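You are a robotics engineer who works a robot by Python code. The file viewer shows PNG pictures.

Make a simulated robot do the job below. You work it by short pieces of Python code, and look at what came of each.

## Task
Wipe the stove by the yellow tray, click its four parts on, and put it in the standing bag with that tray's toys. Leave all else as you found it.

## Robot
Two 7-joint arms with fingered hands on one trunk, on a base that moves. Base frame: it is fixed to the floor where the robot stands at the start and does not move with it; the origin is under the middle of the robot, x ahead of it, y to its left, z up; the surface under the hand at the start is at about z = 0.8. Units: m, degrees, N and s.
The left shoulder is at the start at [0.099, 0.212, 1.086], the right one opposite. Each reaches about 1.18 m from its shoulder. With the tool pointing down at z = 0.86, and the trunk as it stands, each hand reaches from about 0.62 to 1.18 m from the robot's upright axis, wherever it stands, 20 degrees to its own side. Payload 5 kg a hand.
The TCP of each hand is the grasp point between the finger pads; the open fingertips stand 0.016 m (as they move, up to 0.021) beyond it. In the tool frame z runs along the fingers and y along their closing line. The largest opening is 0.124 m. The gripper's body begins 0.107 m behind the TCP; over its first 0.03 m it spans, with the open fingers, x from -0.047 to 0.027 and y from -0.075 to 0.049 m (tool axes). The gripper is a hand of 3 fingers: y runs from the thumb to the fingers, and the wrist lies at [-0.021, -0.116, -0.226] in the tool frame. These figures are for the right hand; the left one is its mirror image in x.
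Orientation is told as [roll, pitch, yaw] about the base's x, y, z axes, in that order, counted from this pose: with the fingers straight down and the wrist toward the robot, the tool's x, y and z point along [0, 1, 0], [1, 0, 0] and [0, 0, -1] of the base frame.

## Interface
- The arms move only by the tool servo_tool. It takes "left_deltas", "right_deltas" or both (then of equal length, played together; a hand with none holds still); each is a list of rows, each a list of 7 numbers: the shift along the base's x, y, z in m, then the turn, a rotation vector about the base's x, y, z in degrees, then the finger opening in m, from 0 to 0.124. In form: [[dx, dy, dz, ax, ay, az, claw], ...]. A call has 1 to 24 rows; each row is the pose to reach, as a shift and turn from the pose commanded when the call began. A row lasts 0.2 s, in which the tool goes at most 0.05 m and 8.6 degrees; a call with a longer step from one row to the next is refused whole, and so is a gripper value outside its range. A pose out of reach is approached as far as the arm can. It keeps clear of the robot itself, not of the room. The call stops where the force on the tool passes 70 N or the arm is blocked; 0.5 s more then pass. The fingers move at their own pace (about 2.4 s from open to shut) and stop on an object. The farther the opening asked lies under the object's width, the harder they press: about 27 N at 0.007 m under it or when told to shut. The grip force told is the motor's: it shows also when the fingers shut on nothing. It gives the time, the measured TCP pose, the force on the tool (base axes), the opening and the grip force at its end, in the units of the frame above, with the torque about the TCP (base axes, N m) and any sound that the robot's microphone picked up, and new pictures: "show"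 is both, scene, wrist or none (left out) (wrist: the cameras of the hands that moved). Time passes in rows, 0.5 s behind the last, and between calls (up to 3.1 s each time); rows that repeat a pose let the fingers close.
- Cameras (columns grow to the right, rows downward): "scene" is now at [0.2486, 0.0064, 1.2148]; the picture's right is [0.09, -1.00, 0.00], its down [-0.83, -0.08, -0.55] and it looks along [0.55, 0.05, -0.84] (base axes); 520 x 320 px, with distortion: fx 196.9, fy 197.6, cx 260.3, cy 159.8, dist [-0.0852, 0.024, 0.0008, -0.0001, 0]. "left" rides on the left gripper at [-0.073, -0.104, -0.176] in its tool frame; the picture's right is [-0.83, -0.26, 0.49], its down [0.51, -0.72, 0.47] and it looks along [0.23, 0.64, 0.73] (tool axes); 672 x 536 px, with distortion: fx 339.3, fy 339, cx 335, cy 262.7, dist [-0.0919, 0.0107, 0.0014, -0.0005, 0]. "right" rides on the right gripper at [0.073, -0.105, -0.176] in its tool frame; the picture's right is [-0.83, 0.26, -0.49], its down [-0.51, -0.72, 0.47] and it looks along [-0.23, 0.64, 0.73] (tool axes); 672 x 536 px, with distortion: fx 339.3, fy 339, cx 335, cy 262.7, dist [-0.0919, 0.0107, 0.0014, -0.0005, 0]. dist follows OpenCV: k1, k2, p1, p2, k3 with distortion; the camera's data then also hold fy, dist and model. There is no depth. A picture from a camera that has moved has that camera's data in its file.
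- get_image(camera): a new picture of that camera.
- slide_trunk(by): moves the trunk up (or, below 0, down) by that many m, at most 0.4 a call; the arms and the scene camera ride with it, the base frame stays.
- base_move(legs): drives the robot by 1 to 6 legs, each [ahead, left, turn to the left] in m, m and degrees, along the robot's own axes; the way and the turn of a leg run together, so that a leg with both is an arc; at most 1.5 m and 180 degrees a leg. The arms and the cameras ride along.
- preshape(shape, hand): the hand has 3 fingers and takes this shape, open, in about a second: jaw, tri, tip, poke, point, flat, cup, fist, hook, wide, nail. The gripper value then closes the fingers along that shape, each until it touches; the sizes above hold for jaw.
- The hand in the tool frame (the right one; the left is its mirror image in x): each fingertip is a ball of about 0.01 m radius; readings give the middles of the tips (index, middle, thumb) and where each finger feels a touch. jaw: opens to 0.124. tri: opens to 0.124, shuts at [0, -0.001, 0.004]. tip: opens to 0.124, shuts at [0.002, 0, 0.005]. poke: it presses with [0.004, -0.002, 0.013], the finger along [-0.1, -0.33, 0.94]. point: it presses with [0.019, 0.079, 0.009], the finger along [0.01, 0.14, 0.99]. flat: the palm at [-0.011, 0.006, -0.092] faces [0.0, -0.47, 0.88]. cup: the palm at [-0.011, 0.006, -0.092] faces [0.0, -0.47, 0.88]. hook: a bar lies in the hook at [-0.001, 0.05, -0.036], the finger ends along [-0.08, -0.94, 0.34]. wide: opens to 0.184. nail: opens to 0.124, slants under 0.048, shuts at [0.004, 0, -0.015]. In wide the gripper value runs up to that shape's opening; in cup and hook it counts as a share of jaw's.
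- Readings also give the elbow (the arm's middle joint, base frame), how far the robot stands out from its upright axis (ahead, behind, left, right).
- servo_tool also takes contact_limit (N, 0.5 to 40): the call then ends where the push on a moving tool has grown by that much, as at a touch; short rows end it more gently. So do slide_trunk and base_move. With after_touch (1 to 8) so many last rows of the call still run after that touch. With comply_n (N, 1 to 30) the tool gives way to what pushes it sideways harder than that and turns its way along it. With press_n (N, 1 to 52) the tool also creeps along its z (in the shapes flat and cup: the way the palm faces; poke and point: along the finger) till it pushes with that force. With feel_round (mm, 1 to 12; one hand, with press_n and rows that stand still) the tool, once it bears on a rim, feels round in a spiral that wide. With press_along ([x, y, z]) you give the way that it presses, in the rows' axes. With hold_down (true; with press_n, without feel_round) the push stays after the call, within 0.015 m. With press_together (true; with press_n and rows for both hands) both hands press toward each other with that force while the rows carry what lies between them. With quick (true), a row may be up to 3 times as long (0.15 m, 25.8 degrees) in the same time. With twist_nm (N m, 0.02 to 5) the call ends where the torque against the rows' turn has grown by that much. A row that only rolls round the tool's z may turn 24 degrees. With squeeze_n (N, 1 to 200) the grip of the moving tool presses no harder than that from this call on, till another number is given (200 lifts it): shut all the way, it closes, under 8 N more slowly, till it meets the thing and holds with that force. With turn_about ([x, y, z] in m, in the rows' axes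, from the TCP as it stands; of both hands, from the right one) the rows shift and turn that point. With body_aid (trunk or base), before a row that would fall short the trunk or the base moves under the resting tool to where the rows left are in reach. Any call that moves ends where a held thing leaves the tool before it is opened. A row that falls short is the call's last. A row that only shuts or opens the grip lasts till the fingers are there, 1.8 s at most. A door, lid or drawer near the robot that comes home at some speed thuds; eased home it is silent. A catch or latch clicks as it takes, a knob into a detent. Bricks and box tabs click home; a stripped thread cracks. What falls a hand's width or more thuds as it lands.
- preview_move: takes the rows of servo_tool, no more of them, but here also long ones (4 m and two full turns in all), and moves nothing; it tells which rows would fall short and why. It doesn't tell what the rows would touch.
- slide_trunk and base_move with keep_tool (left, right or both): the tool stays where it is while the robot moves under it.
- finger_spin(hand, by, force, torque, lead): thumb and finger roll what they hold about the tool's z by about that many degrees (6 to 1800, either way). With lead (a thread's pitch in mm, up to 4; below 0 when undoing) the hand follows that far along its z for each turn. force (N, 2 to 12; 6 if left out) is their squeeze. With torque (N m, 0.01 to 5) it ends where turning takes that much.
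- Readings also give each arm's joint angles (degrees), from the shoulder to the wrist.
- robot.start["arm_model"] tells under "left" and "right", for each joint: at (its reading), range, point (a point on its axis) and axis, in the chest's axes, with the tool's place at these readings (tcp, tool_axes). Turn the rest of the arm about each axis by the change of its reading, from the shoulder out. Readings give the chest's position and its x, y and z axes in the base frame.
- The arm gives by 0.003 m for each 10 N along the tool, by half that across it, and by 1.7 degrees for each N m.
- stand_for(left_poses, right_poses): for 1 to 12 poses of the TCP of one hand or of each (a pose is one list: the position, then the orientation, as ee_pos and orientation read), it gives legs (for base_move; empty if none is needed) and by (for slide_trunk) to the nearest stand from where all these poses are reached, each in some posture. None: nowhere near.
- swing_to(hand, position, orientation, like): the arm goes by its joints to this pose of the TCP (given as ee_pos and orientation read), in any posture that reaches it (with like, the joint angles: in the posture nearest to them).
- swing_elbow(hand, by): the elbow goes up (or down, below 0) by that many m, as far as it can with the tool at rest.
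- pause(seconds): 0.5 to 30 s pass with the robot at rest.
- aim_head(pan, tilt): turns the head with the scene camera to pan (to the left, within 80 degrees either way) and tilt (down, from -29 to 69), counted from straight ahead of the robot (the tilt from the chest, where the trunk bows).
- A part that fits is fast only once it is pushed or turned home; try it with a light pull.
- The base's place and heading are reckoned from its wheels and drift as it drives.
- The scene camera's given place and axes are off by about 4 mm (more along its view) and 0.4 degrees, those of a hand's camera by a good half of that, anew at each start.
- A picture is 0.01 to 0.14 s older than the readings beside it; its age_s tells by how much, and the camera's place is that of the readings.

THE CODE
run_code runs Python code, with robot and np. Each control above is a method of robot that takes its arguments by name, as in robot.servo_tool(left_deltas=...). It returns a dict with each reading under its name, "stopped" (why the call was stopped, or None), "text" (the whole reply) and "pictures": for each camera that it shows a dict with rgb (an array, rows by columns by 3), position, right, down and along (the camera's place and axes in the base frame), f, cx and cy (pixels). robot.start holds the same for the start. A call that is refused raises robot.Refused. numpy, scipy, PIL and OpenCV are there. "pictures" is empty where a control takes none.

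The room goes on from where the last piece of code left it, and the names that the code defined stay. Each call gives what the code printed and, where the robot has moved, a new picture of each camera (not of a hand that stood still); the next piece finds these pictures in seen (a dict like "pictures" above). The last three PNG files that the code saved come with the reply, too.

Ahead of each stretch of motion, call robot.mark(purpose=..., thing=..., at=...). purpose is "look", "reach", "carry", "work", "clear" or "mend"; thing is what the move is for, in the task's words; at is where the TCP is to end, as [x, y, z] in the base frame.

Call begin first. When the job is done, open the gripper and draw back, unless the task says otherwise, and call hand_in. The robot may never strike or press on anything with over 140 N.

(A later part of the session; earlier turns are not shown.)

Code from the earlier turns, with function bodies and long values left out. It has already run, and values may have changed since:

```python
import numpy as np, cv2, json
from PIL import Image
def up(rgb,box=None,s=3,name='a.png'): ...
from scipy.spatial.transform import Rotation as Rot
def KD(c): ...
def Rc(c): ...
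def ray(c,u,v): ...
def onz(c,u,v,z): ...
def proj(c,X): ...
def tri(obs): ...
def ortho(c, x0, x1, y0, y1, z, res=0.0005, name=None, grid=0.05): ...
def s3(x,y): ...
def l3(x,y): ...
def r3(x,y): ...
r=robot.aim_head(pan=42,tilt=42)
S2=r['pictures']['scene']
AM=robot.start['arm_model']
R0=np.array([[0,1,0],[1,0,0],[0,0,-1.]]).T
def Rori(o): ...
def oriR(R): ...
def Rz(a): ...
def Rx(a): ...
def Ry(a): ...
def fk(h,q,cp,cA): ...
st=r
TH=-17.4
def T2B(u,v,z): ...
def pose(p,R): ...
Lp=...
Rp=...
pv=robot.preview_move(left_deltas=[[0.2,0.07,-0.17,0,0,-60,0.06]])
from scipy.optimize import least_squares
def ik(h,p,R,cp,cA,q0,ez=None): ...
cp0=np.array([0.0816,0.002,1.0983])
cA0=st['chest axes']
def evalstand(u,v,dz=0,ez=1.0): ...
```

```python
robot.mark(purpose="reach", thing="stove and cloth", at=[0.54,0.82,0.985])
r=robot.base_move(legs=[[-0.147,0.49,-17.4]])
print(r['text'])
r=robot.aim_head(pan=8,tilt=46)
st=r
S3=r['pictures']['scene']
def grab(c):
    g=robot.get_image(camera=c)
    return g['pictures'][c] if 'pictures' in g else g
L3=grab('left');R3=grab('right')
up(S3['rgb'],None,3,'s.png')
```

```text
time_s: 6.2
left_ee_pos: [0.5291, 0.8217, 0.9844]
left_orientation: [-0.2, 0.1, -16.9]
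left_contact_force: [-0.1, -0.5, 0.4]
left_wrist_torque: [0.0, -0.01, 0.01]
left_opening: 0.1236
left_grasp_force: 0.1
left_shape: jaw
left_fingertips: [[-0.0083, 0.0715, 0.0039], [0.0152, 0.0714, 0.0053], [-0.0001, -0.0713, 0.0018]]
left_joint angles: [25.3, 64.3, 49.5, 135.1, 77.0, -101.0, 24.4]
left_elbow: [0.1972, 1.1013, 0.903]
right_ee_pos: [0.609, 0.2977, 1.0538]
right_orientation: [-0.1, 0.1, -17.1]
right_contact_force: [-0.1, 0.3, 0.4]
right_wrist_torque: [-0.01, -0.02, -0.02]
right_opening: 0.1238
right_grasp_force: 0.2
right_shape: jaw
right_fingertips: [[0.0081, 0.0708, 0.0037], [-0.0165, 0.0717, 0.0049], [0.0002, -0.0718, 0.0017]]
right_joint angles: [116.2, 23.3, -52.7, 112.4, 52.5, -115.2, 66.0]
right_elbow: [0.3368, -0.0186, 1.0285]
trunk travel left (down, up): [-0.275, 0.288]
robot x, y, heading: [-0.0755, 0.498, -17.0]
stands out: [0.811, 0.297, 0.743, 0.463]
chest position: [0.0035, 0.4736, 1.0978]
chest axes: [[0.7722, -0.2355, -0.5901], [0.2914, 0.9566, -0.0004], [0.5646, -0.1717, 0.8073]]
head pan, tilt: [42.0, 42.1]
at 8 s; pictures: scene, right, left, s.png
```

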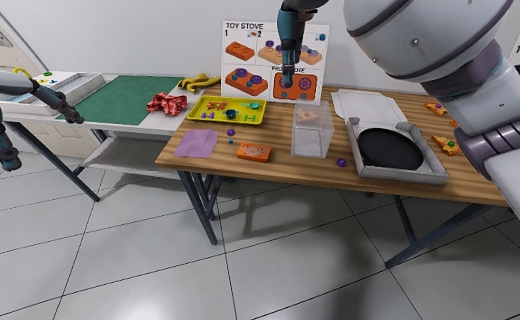

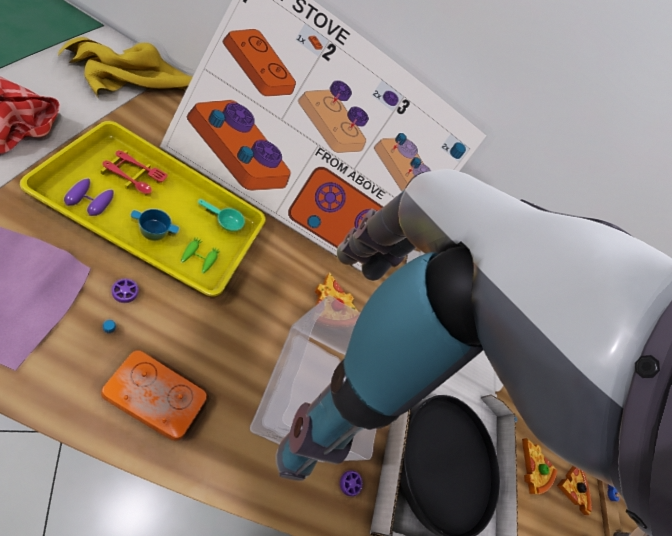

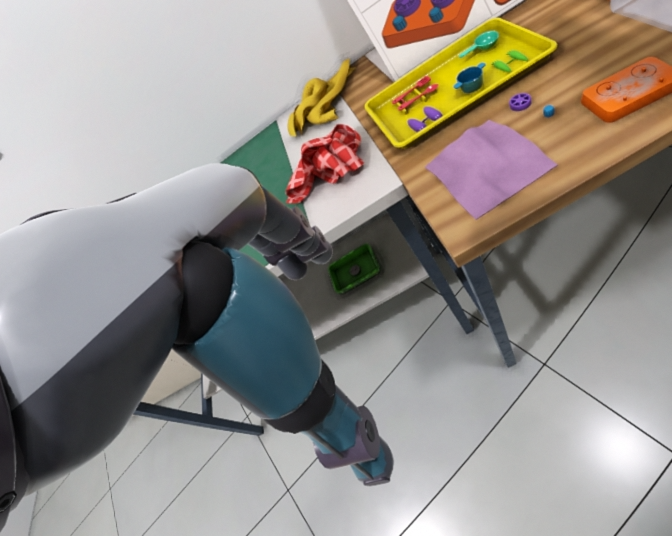

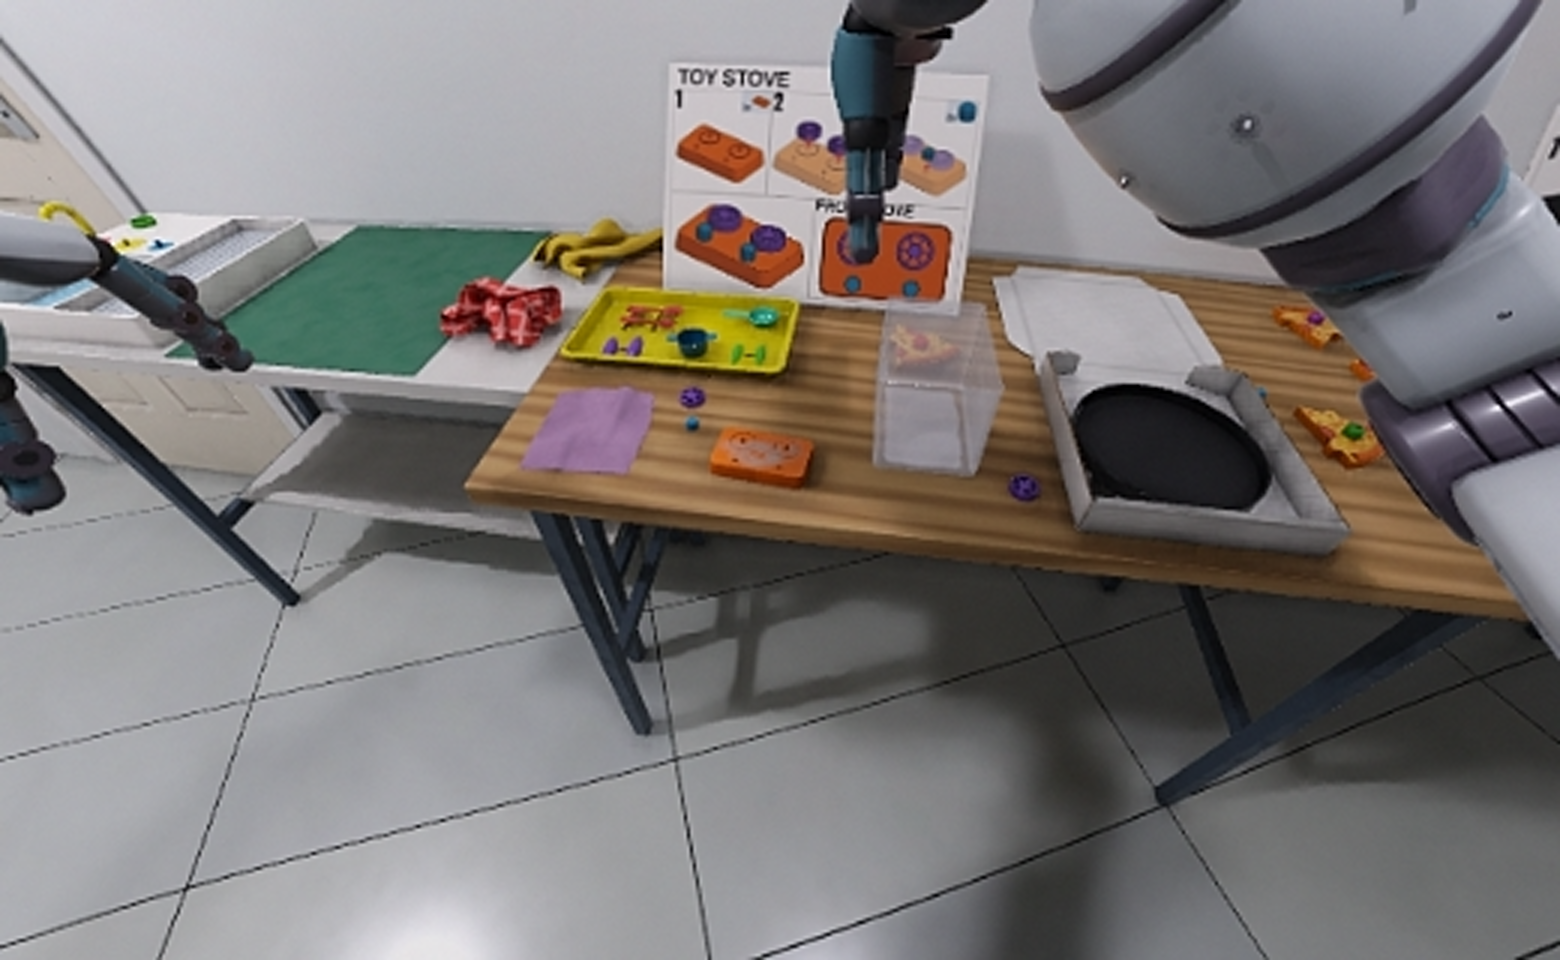

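```python
def zoom(c,box,s,name,step=10):
    x0,y0,x1,y1=box
    im=cv2.resize(c['rgb'][y0:y1,x0:x1],None,fx=s,fy=s,interpolation=cv2.INTER_CUBIC).copy()
    for x in range((x0//step+1)*step,x1,step):
        q=int((x-x0+.5)*s); cv2.line(im,(q,0),(q,6),(255,255,255),1)
        if x%(2*step)==0: cv2.putText(im,str(x),(q-12,18),0,0.4,(255,255,255),1)
    for y in range((y0//step+1)*step,y1,step):
        q=int((y-y0+.5)*s); cv2.line(im,(0,q),(6,q),(255,255,255),1)
        if y%(2*step)==0: cv2.putText(im,str(y),(8,q+4),0,0.4,(255,255,255),1)
    Image.fromarray(im).save(name)
    return lambda x,y:(c,x0+(x+.5)/s-.5,y0+(y+.5)/s-.5)
zr=zoom(R3,(0,100,400,520),3,'r.png')
zl=zoom(L3,(350,0,672,240),4,'l.png')
```

```text
at 8 s; pictures: r.png, l.png
```

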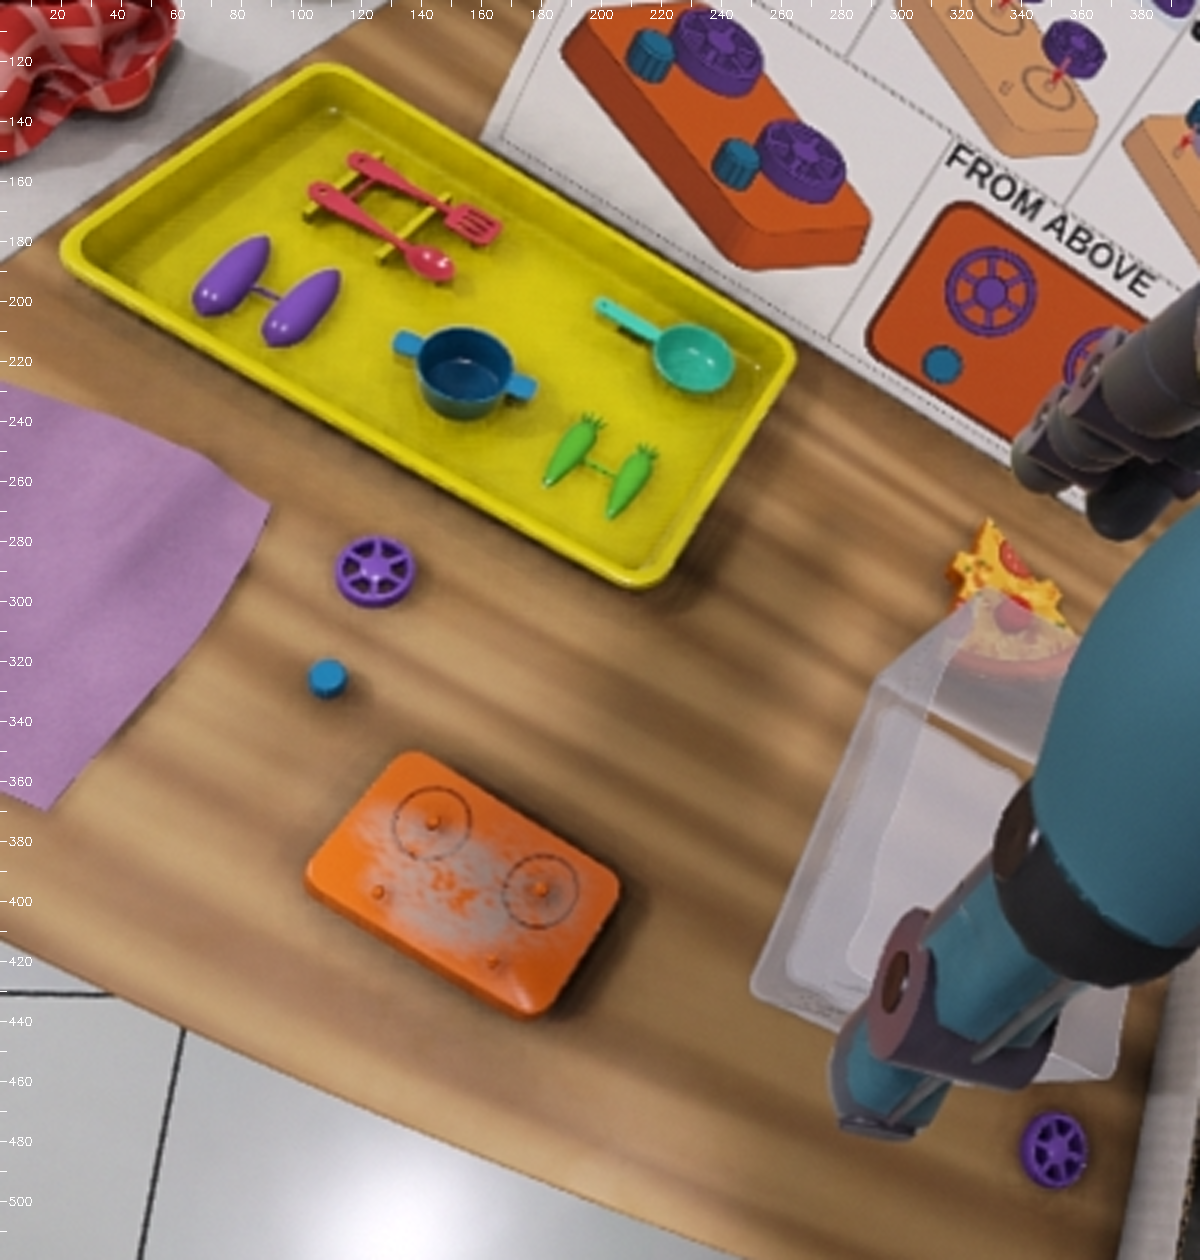

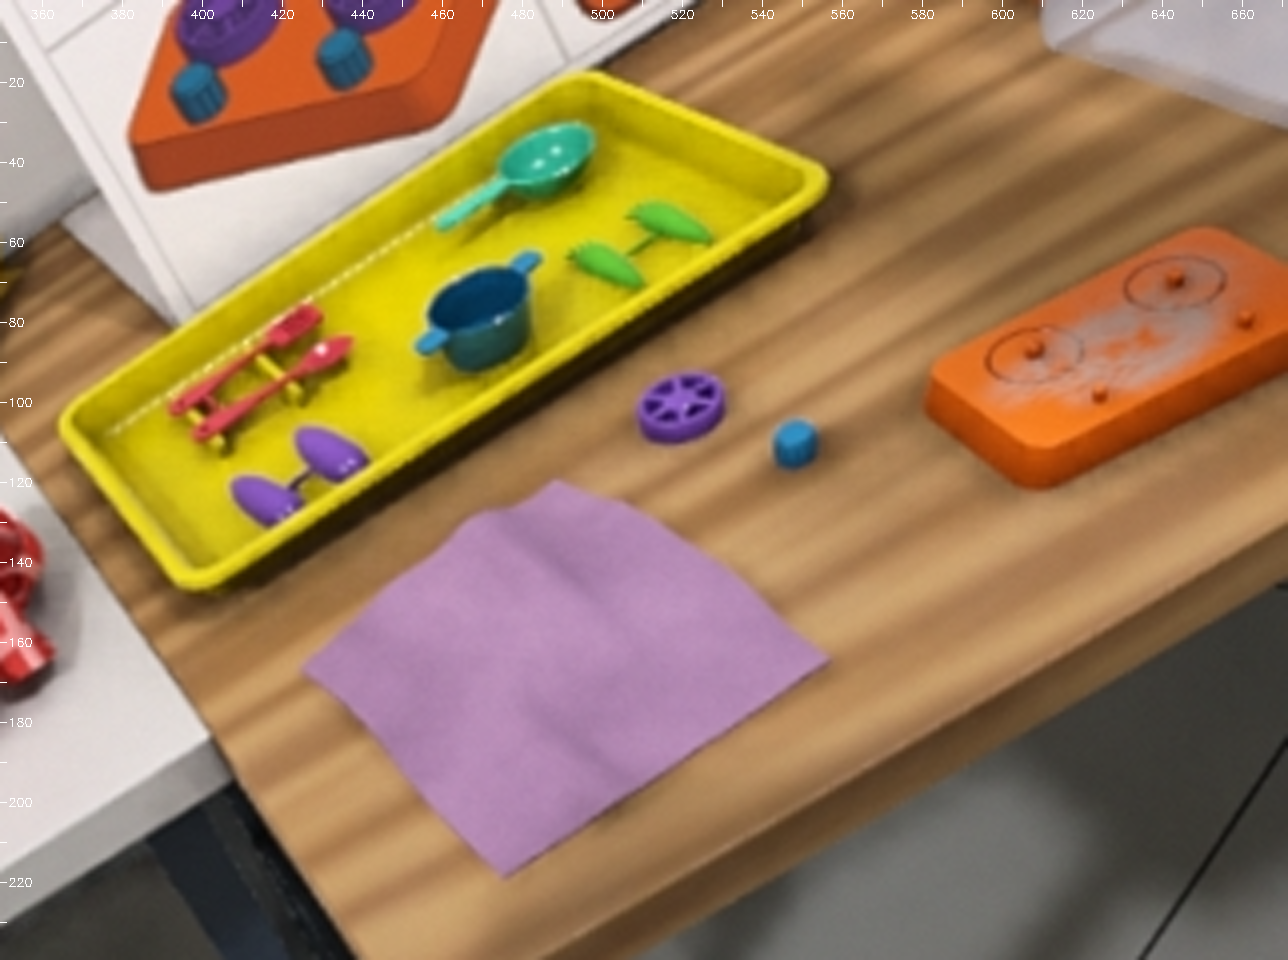

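```python
M={}
for n,a,b in [('pegBL',(433,822),(1033,350)),('pegBR',(542,889),(1175,279)),('pegKL',(378,891),(1099,395)),('pegKR',(493,963),(1246,319)),
  ('burner1',(375,567),(681,401)),('knob1',(327,675),(795,434)),('clothFR',(271,507),(556,479)),('clothNR',(48,811),(831,660)),
  ('potHL',(405,344),(430,344)),('potHR',(523,386),(529,263)),('pan',(693,355),(546,155)),('panH',(600,303),(441,224)),
  ('greenbar',(597,467),(641,245)),('purplebar',(266,294),(299,481)),('spoon',(430,262),(326,353)),('spat',(474,225),(298,322))]:
    M[n],e=tri([zr(*a),zl(*b)]); print(n,M[n],e)
print('clothFL',onz(*zl(302,669),0.802),'clothNL',onz(*zl(505,879),0.802))
ortho(R3,0.5,1.0,0.08,0.65,0.805,0.0005,'r.png',0.05);
ortho(R3,0.54,0.68,0.31,0.46,0.82,0.00015,'s.png',0.01);
```

```text
pegBL [0.6188 0.4013 0.8172] [0.0004, 0.0004]
pegBR [0.6007 0.3592 0.8174] [0.0011, 0.0011]
pegKL [0.5925 0.4123 0.8168] [0.001, 0.001]
pegKR [0.5741 0.3701 0.8178] [0.0009, 0.0009]
burner1 [0.7138 0.449  0.8067] [0.0005, 0.0005]
knob1 [0.6666 0.4515 0.8088] [0.0003, 0.0003]
clothFR [0.7313 0.4938 0.8023] [0.0006, 0.0006]
clothNR [0.6044 0.5204 0.7992] [0.0005, 0.0005]
potHL [0.8107 0.4685 0.8228] [0.0003, 0.0003]
potHR [0.8063 0.4173 0.8229] [0.0006, 0.0006]
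pan [0.858  0.3478 0.8166] [0.0006, 0.0006]
panH [0.8726 0.3972 0.8157] [0.0003, 0.0003]
greenbar [0.7878 0.377  0.8051] [0.0001, 0.0001]
purplebar [0.8299 0.5325 0.8015] [0.0007, 0.0007]
spoon [0.8682 0.4752 0.8105] [0.0006, 0.0006]
spat [0.8975 0.4639 0.8117] [0.0002, 0.0002]
clothFL [0.7524 0.6058 0.802 ] clothNL [0.6285 0.6355 0.802 ]
at 8 s; pictures: r.png, s.png
```

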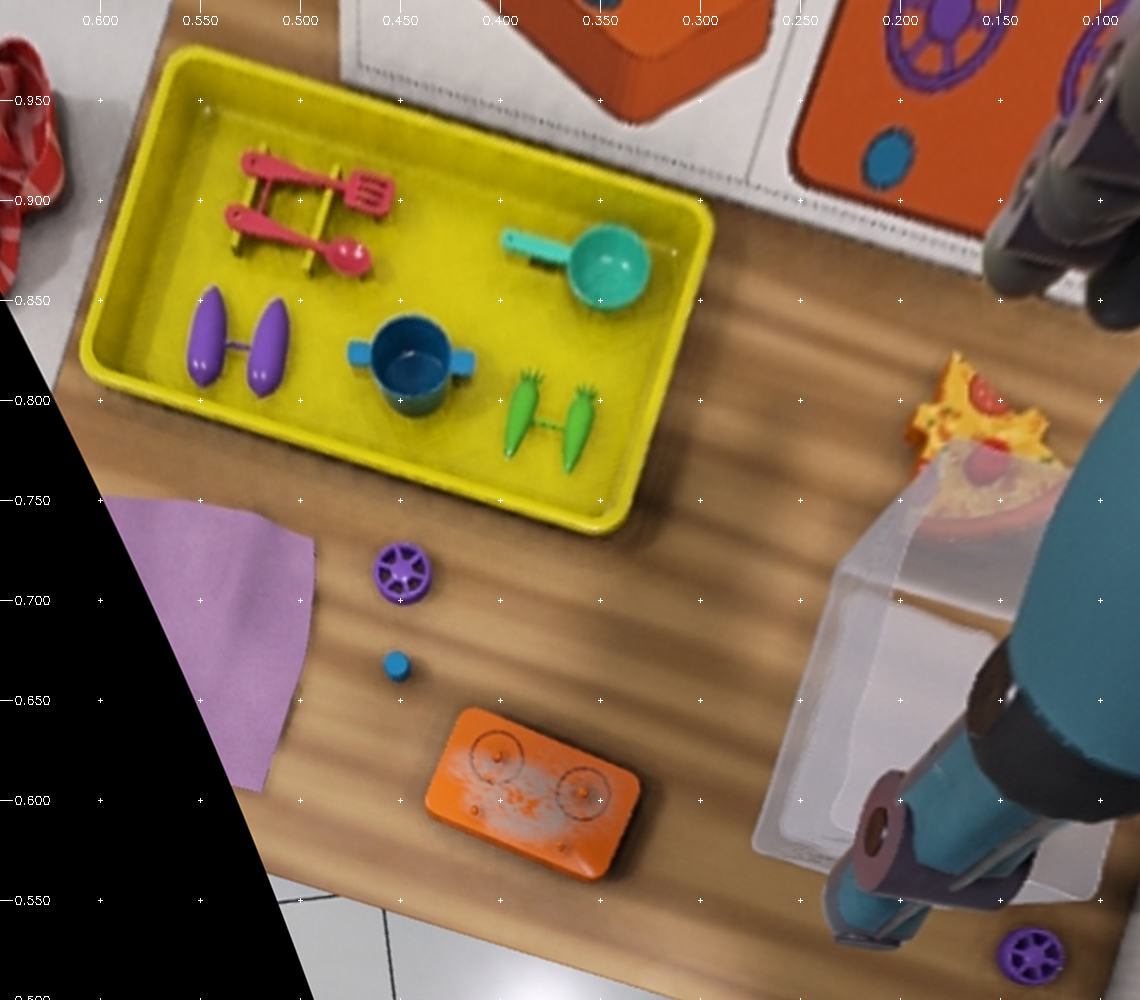

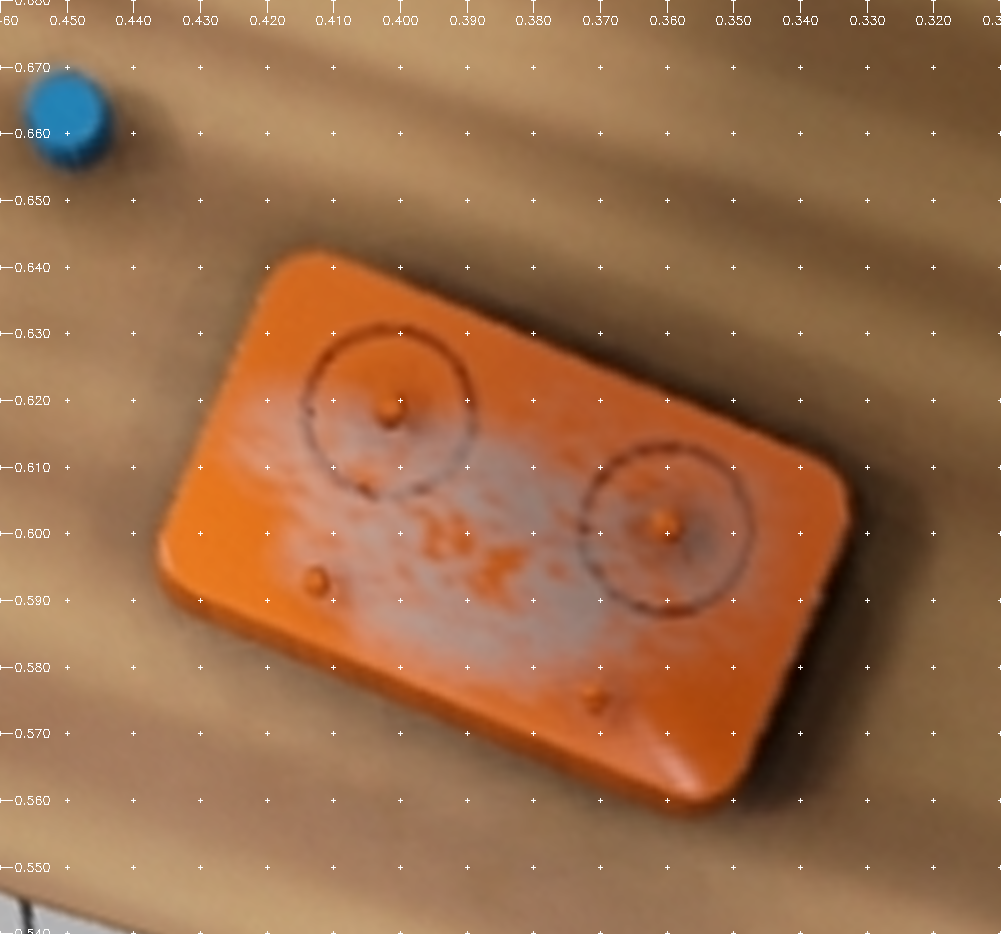

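```python
from scipy.spatial.transform import Slerp
from scipy.interpolate import PchipInterpolator
LOG=[]
def upd(r):
    global st
    st=r; return r
def cur(h): return np.array(st[h+'_ee_pos'],float),Rori(st[h+'_orientation'])
def brief(r=None,hs=('left','right')):
    r=r or st
    print('t',r['time_s'],'stopped:',r['stopped'])
    for h in hs:
        print(' ',h,r[h+'_ee_pos'],r[h+'_orientation'],'F',r[h+'_contact_force'],'T',r[h+'_wrist_torque'],'op',r[h+'_opening'],'g',r[h+'_grasp_force'],'elb',r[h+'_elbow'])
    std=('stopped','text','time_s','pictures','trunk travel left (down, up)','robot x, y, heading','stands out','chest position','chest axes','head pan, tilt')
    for k,v in r.items():
        if k in std: continue
        if any(k==h+'_'+s for h in('left','right') for s in('ee_pos','orientation','contact_force','wrist_torque','opening','grasp_force','shape','fingertips','joint angles','elbow')): continue
        print('  *',k,':',v)
def path(p0,R0_,g0,wps,n=None,vmax=0.04,wmax=7.5,ease=True):
    """wps: list of (p,R,g); smooth path through them, returns rows"""
    Ps=[np.array(p0,float)]+[np.array(w[0],float) for w in wps]
    Rs=[R0_]+[w[1] for w in wps]; G=[g0]+[w[2] for w in wps]
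    d=[max(np.linalg.norm(Ps[i+1]-Ps[i])/vmax,np.degrees(Rot.from_matrix(Rs[i+1]@Rs[i].T).magnitude())/wmax,0.3) for i in range(len(wps))]
    s=np.r_[0,np.cumsum(d)]
    fp=PchipInterpolator(s,np.array(Ps)) if len(wps)>1 else (lambda t: Ps[0]+(Ps[1]-Ps[0])*t/s[-1])
    fr=Slerp(s,Rot.from_matrix(np.array(Rs)))
    N=n or max(1,int(np.ceil(s[-1]))+(2 if ease else 0))
    while True:
        w=np.ones(N)
        if ease and N>=4: w[0]=.5;w[-1]=.35;w[-2]=.75
        ts=np.minimum(np.cumsum(w)/w.sum()*s[-1],s[-1])
        rows=[];pp=Ps[0];RR=Rs[0];ok=True
        for t in ts:
            p=fp(t);R=fr(t).as_matrix()
            if np.linalg.norm(p-pp)>0.0495 or np.degrees(Rot.from_matrix(R@RR.T).magnitude())>8.5: ok=False
            pp,RR=p,R
            rows.append([float(x) for x in list(p-Ps[0])+list(Rot.from_matrix(R@Rs[0].T).as_rotvec(degrees=True))+[np.interp(t,s,G)]])
        if ok or n: 
            assert ok,'too few rows'
            return rows
        N+=1
GR={'left':0.124,'right':0.124}
def plan(left=None,right=None,n=None,**k):
    W={h:w for h,w in(('left',left),('right',right)) if w}
    N=n or max(len(path(*cur(h),GR[h],w,**k)) for h,w in W.items())
    return {h+'_deltas':path(*cur(h),GR[h],w,n=N,**k) for h,w in W.items()}
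def run(rows,**kw):
    r=robot.servo_tool(**rows,**kw)
    for k,v in rows.items(): GR[k.split('_')[0]]=v[-1][6]
    LOG.append(r); return upd(r)
def prev(rows): print(len(list(rows.values())[0]),'rows:',robot.preview_move(**rows)['text'])
SC=np.array([0.6012,0.3842,0.]); SY=-23.3
def SB(a,b,z): return SC+Rz(SY)@np.array([a,b,0])+[0,0,z]
robot.mark(purpose="reach", thing="stove", at=[0.594,0.387,0.815])
upd(robot.preshape(shape='tip',hand='right'))
print(st['right_fingertips'],st['right_opening'])
Rhold=Rz(SY)@Ry(-53)@Rz(90)@R0
Rcl=Rz(-95)@R0
CC=np.array([0.679,0.564,0.80])
pre=SB(-0.008,0,0.815)-Rhold[:,2]*0.07
rows=plan(left=[(CC+[0,0,0.075],Rcl,0.06)],right=[(pre,Rhold,0.124)])
prev(rows)
```

```text
[[0.0012, 0.0661, 0.0046], [-0.0135, -0.0042, -0.0518], [0.0002, -0.0718, 0.0017]] 0.1188
15 rows: every row is in reach
left fingertips at the last pose, as now bent (base frame): [[0.664, 0.494, 0.871], [0.689, 0.491, 0.87], [0.685, 0.635, 0.873]]
right fingertips at the last pose, as now bent (base frame): [[0.572, 0.471, 0.854], [0.512, 0.419, 0.898], [0.517, 0.343, 0.856]]
at 8 s; pictures: scene, right
```

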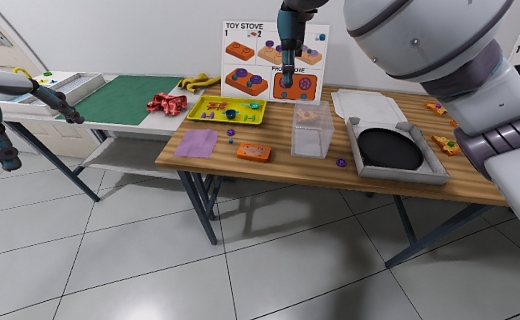

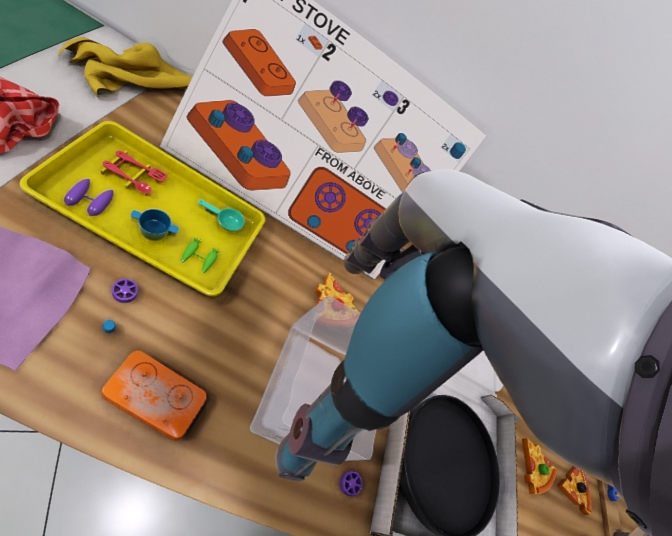

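```python
GR['right']=0.124
Rhold=Rz(SY)@Ry(-58)@Rz(90)@R0
Rcl=Rz(SY-90)@R0
pre=SB(-0.014,0.002,0.815)-Rhold[:,2]*0.05+[0,0,0.012]
p0,Ra=cur('right')
mid=(p0+pre)/2+[-0.015,0.015,0.01]
Rm=Slerp([0,1],Rot.from_matrix([Ra,Rhold]))(0.55).as_matrix()
rows=plan(left=[(CC+[0,0,0.06],Rcl,0.06)],right=[(mid,Rm,0.124),(pre,Rhold,0.124)])
prev(rows)
robot.mark(purpose="reach", thing="cloth and stove", at=[float(x) for x in CC+[0,0,0.06]])
r=run(rows,show='both'); brief()
print(st['left_joint angles'],st['right_joint angles'],st['left_fingertips'])
```

```text
16 rows: every row is in reach
left fingertips at the last pose, as now bent (base frame): [[0.643, 0.502, 0.856], [0.666, 0.492, 0.855], [0.708, 0.63, 0.858]]
right fingertips at the last pose, as now bent (base frame): [[0.58, 0.469, 0.851], [0.516, 0.42, 0.892], [0.525, 0.342, 0.852]]
t 12.5 stopped: None
  left [0.6796, 0.5621, 0.8589] [-0.1, 0.0, -113.4] F [-0.2, -0.2, -0.1] T [-0.03, 0.0, 0.04] op 0.0612 g 0.1 elb [0.4411, 0.952, 1.2258]
  right [0.5515, 0.4086, 0.8541] [-58.2, 0.0, 66.5] F [-1.0, 0.3, 1.5] T [-0.03, 0.04, -0.01] op 0.1188 g 0.1 elb [0.3069, -0.0617, 1.0579]
  * left joints allow a turn about the tool's z of : [120.0, -60.0]
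  * right joints allow a turn about the tool's z of : [190.0, -240.0]
[-20.6, 126.0, 42.6, 96.8, 147.2, -58.7, -82.8] [122.9, 30.7, -102.2, 136.4, 11.8, -70.4, 19.7] [[-0.0082, 0.0399, 0.005], [0.0145, 0.0395, 0.0054], [0.0, -0.0412, 0.0028]]
at 13 s; pictures: scene, right, left
```

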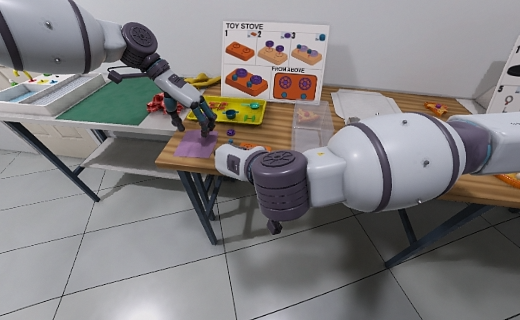

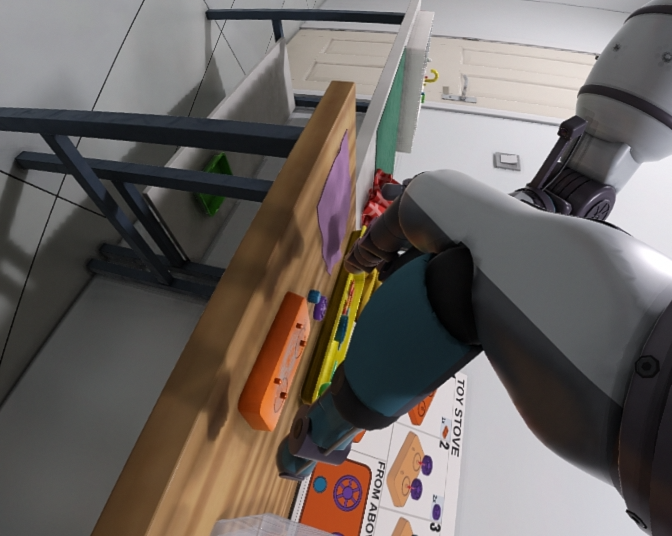

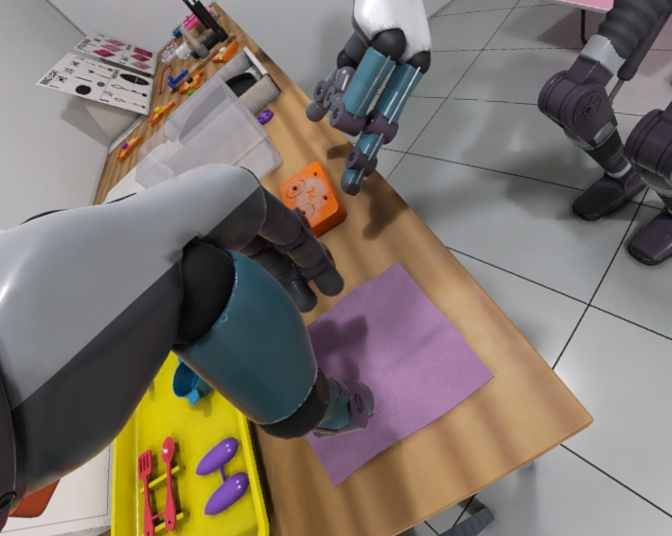

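```python
R4=seen['right'];L4=seen['left']
zr4=zoom(R4,(220,270,360,450),7,'r.png')
zl4=zoom(L4,(250,0,450,250),5,'l.png')
```

```text
at 13 s; pictures: r.png, l.png
```

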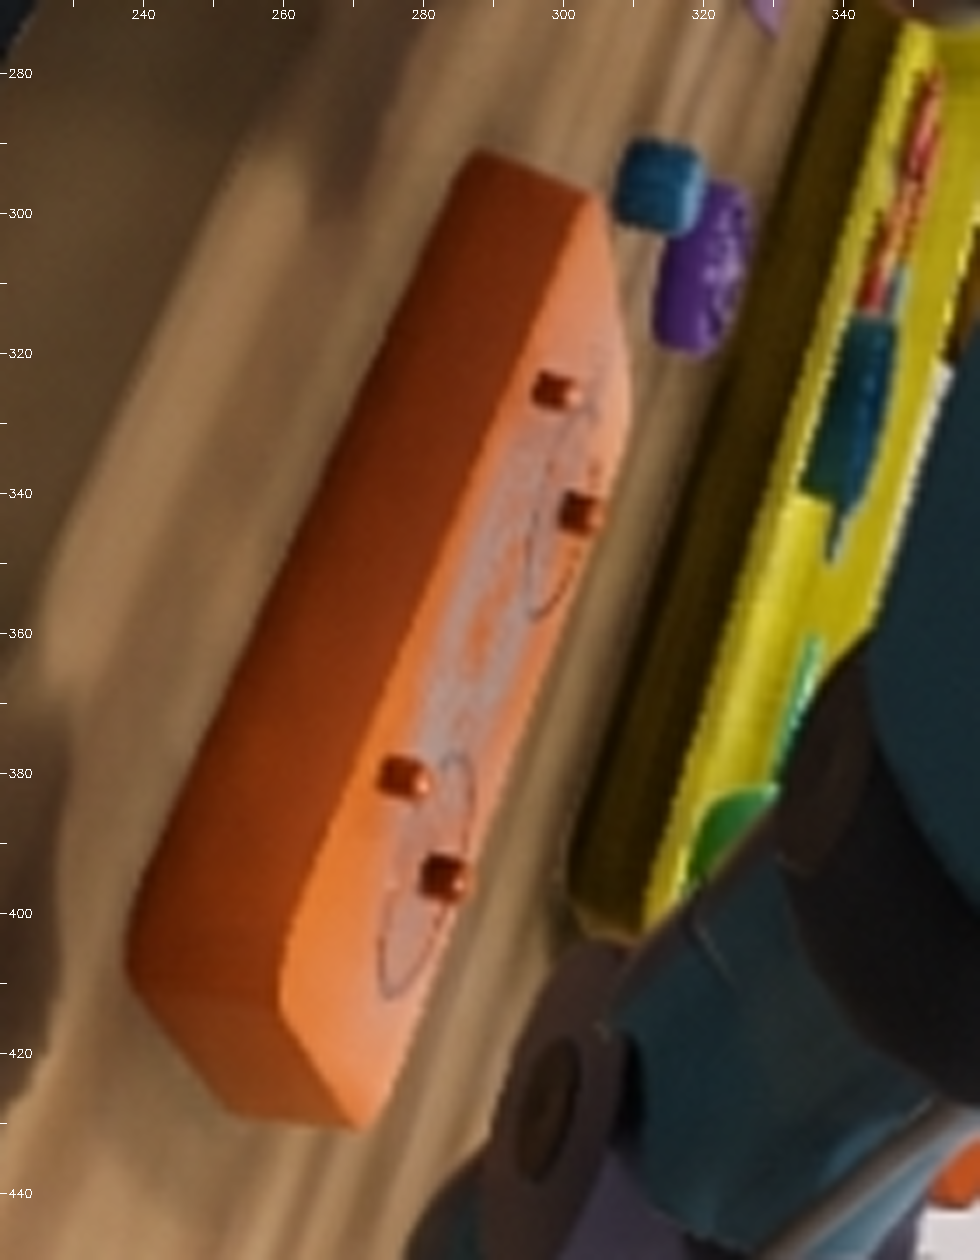

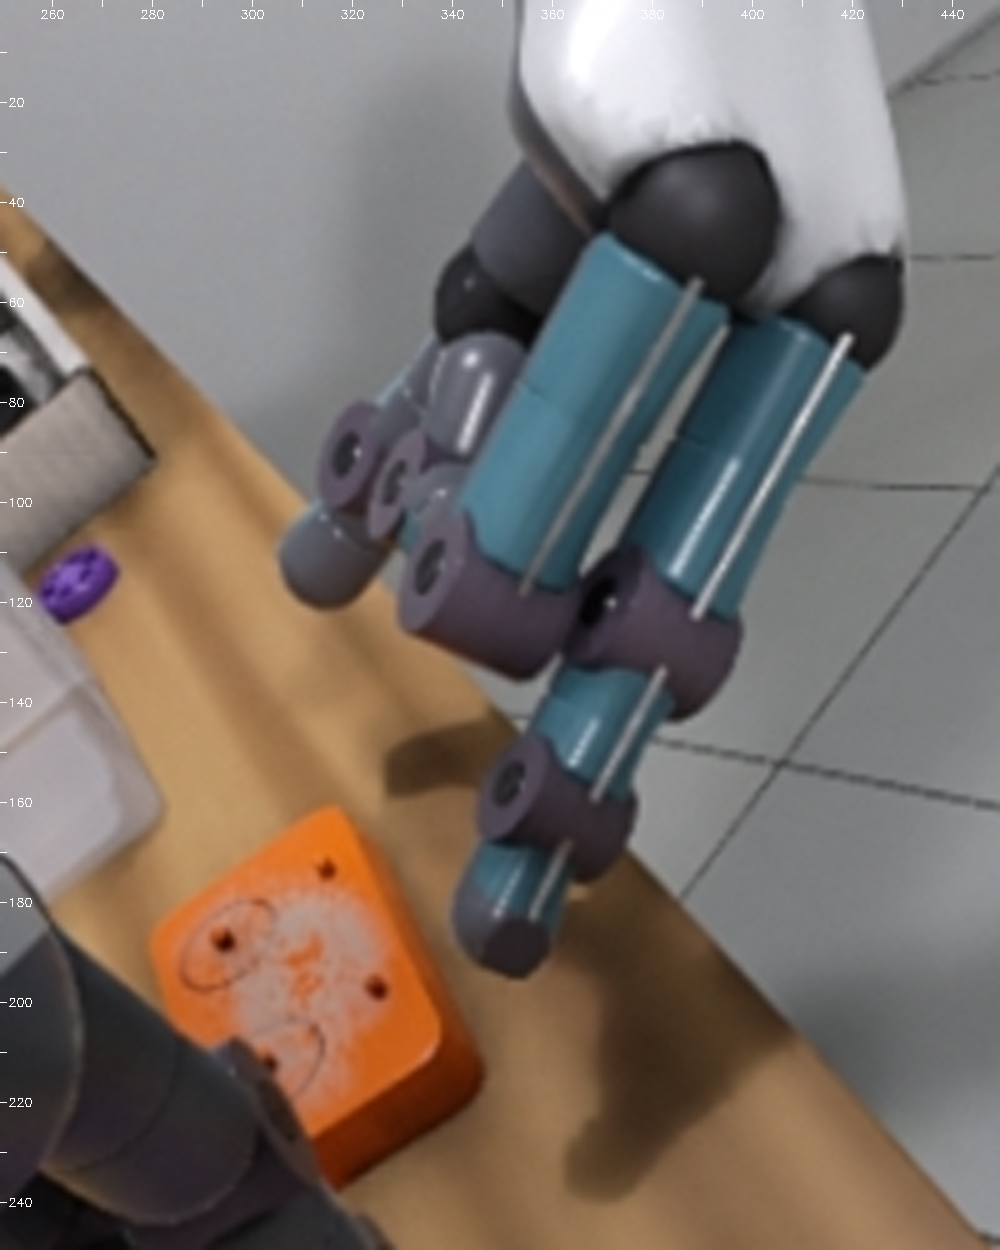

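```python
obs={'pegBL':[zr(433,821),zl(1034,346),zr4(597,518)],'pegBR':[zr(542,888),zl(1176,275),zr4(460,884),zl4(222,936)],
'pegKL':[zr(378,890),zl(1100,392),zr4(574,395),zl4(375,982)],'pegKR':[zr(493,962),zl(1247,315),zr4(422,782),zl4(326,864)]}
for n,o in obs.items(): print(n,*tri(o))
def zat(o,X):
    c,d=ray(*o); t=np.dot(X[:2]-c[:2],d[:2])/np.dot(d[:2],d[:2]); return c+d*t
X=tri(obs['pegKR'])[0]
print('peg top',zat(zr4(422,782),X),'base',zat(zr4(384,772),X))
X=SB(-0.029,0,0)
print('front top',zat(zr4(418,590),X),'bottom',zat(zr4(285,545),X))
X=M['knob1']; print('knob top',zat(zr4(695,195),X),'bot',zat(zr4(622,178),X))
X=M['burner1']; print('burner top',zat(zr4(725,275),X),'bot',zat(zr4(685,262),X))
# right hand's curled middle knuckle, seen in left camera, assume tool x=-0.015
pR,RR=cur('right')
def intool(o,h,xv):
    p,R=cur(h); c,d=ray(*o); c=R.T@(c-p); d=R.T@d; return c+d*(xv-c[0])/d[0]
print('mid PIP',intool(zl4(425,570),'right',-0.027),'idx PIP',intool(zl4(598,600),'right',-0.006),'idx DIP',intool(zl4(510,785),'right',-0.008),'mid DIP',intool(zl4(395,485),'right',-0.025))
print('idx tip px',proj(L4,pR+RR@np.array(st['right_fingertips'][0])),zl4(505,925)[1:])
print('thumb tip px',proj(L4,pR+RR@np.array(st['right_fingertips'][2])),zl4(328,560)[1:])
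```

```text
pegBL [0.6187 0.4017 0.8181] [0.0007, 0.0009, 0.0011]
pegBR [0.6014 0.3595 0.8174] [0.0006, 0.0022, 0.0013, 0.0011]
pegKL [0.5929 0.4128 0.8175] [0.0008, 0.0017, 0.0009, 0.0008]
pegKR [0.5748 0.3706 0.8176] [0.0005, 0.0022, 0.0013, 0.0011]
peg top [0.5749 0.3719 0.8171] base [0.5749 0.3718 0.8131]
front top [0.5746 0.3895 0.8117] bottom [0.5746 0.3906 0.7969]
knob top [0.6664 0.4522 0.8085] bot [0.6664 0.4524 0.7974]
burner top [0.7137 0.4494 0.806 ] bot [0.7136 0.4501 0.799 ]
mid PIP [-0.027   0.0391 -0.036 ] idx PIP [-0.006   0.0558 -0.0467] idx DIP [-0.008   0.0637 -0.0163] mid DIP [-0.025   0.0079 -0.0387]
idx tip px [[348.9751 182.1088]] (350.6, 184.6)
thumb tip px [[314.7638 111.1897]] (315.2, 111.6)
at 13 s; pictures: none, as the robot has not moved
```

```python
TZ=0.7975
Rhold=Rz(SY)@Ry(-66)@Rz(90)@R0
hp=SB(-0.019,0.002,0.8125)
Rcl=Rz(SY-90)@R0@Rx(-1.5)
print((Rcl@np.array(st['left_fingertips']).T).T)
rows=plan(left=[(np.r_[CC[:2],0.820],Rcl,0.06)],right=[(hp-Rhold[:,2]*0.02+[0,0,0.004],Rhold,0.124),(hp,Rhold,0.112)],n=6)
prev(rows)
robot.mark(purpose="reach", thing="stove and cloth", at=[float(x) for x in hp])
r=run(rows,show='both'); brief()
print(st['right_fingertips'])
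R5=st['pictures']['right'];L5=st['pictures']['left']
zr5=zoom(R5,(220,200,420,500),4,'r.png')
zl5=zoom(L5,(230,50,430,300),5,'l.png')
```

```text
[[-0.0234 -0.0335 -0.004 ]
 [-0.0024 -0.0421 -0.0044]
 [ 0.0163  0.0378 -0.0039]]
6 rows: every row is in reach
left fingertips at the last pose, as now bent (base frame): [[0.655, 0.532, 0.817], [0.676, 0.523, 0.817], [0.695, 0.603, 0.817]]
right fingertips at the last pose, as now bent (base frame): [[0.614, 0.454, 0.81], [0.541, 0.408, 0.847], [0.558, 0.327, 0.811]]
t 14.1 stopped: None
  left [0.677, 0.5659, 0.8211] [0.2, -1.5, -113.4] F [-0.5, -0.5, -0.6] T [-0.01, 0.01, 0.01] op 0.061 g 0.1 elb [0.4497, 0.9531, 1.2066]
  right [0.5847, 0.394, 0.812] [-65.9, 0.2, 66.9] F [0.8, 0.2, 0.3] T [0.0, 0.03, -0.01] op 0.1126 g 0.1 elb [0.2971, -0.0655, 1.0191]
  * left joints allow a turn about the tool's z of : [120.0, -70.0]
  * right joints allow a turn about the tool's z of : [220.0, -210.0]
[[0.0013, 0.0636, 0.0055], [-0.0127, -0.0039, -0.0564], [-0.0001, -0.067, 0.0042]]
at 14 s; pictures: scene, right, left, r.png, l.png
```

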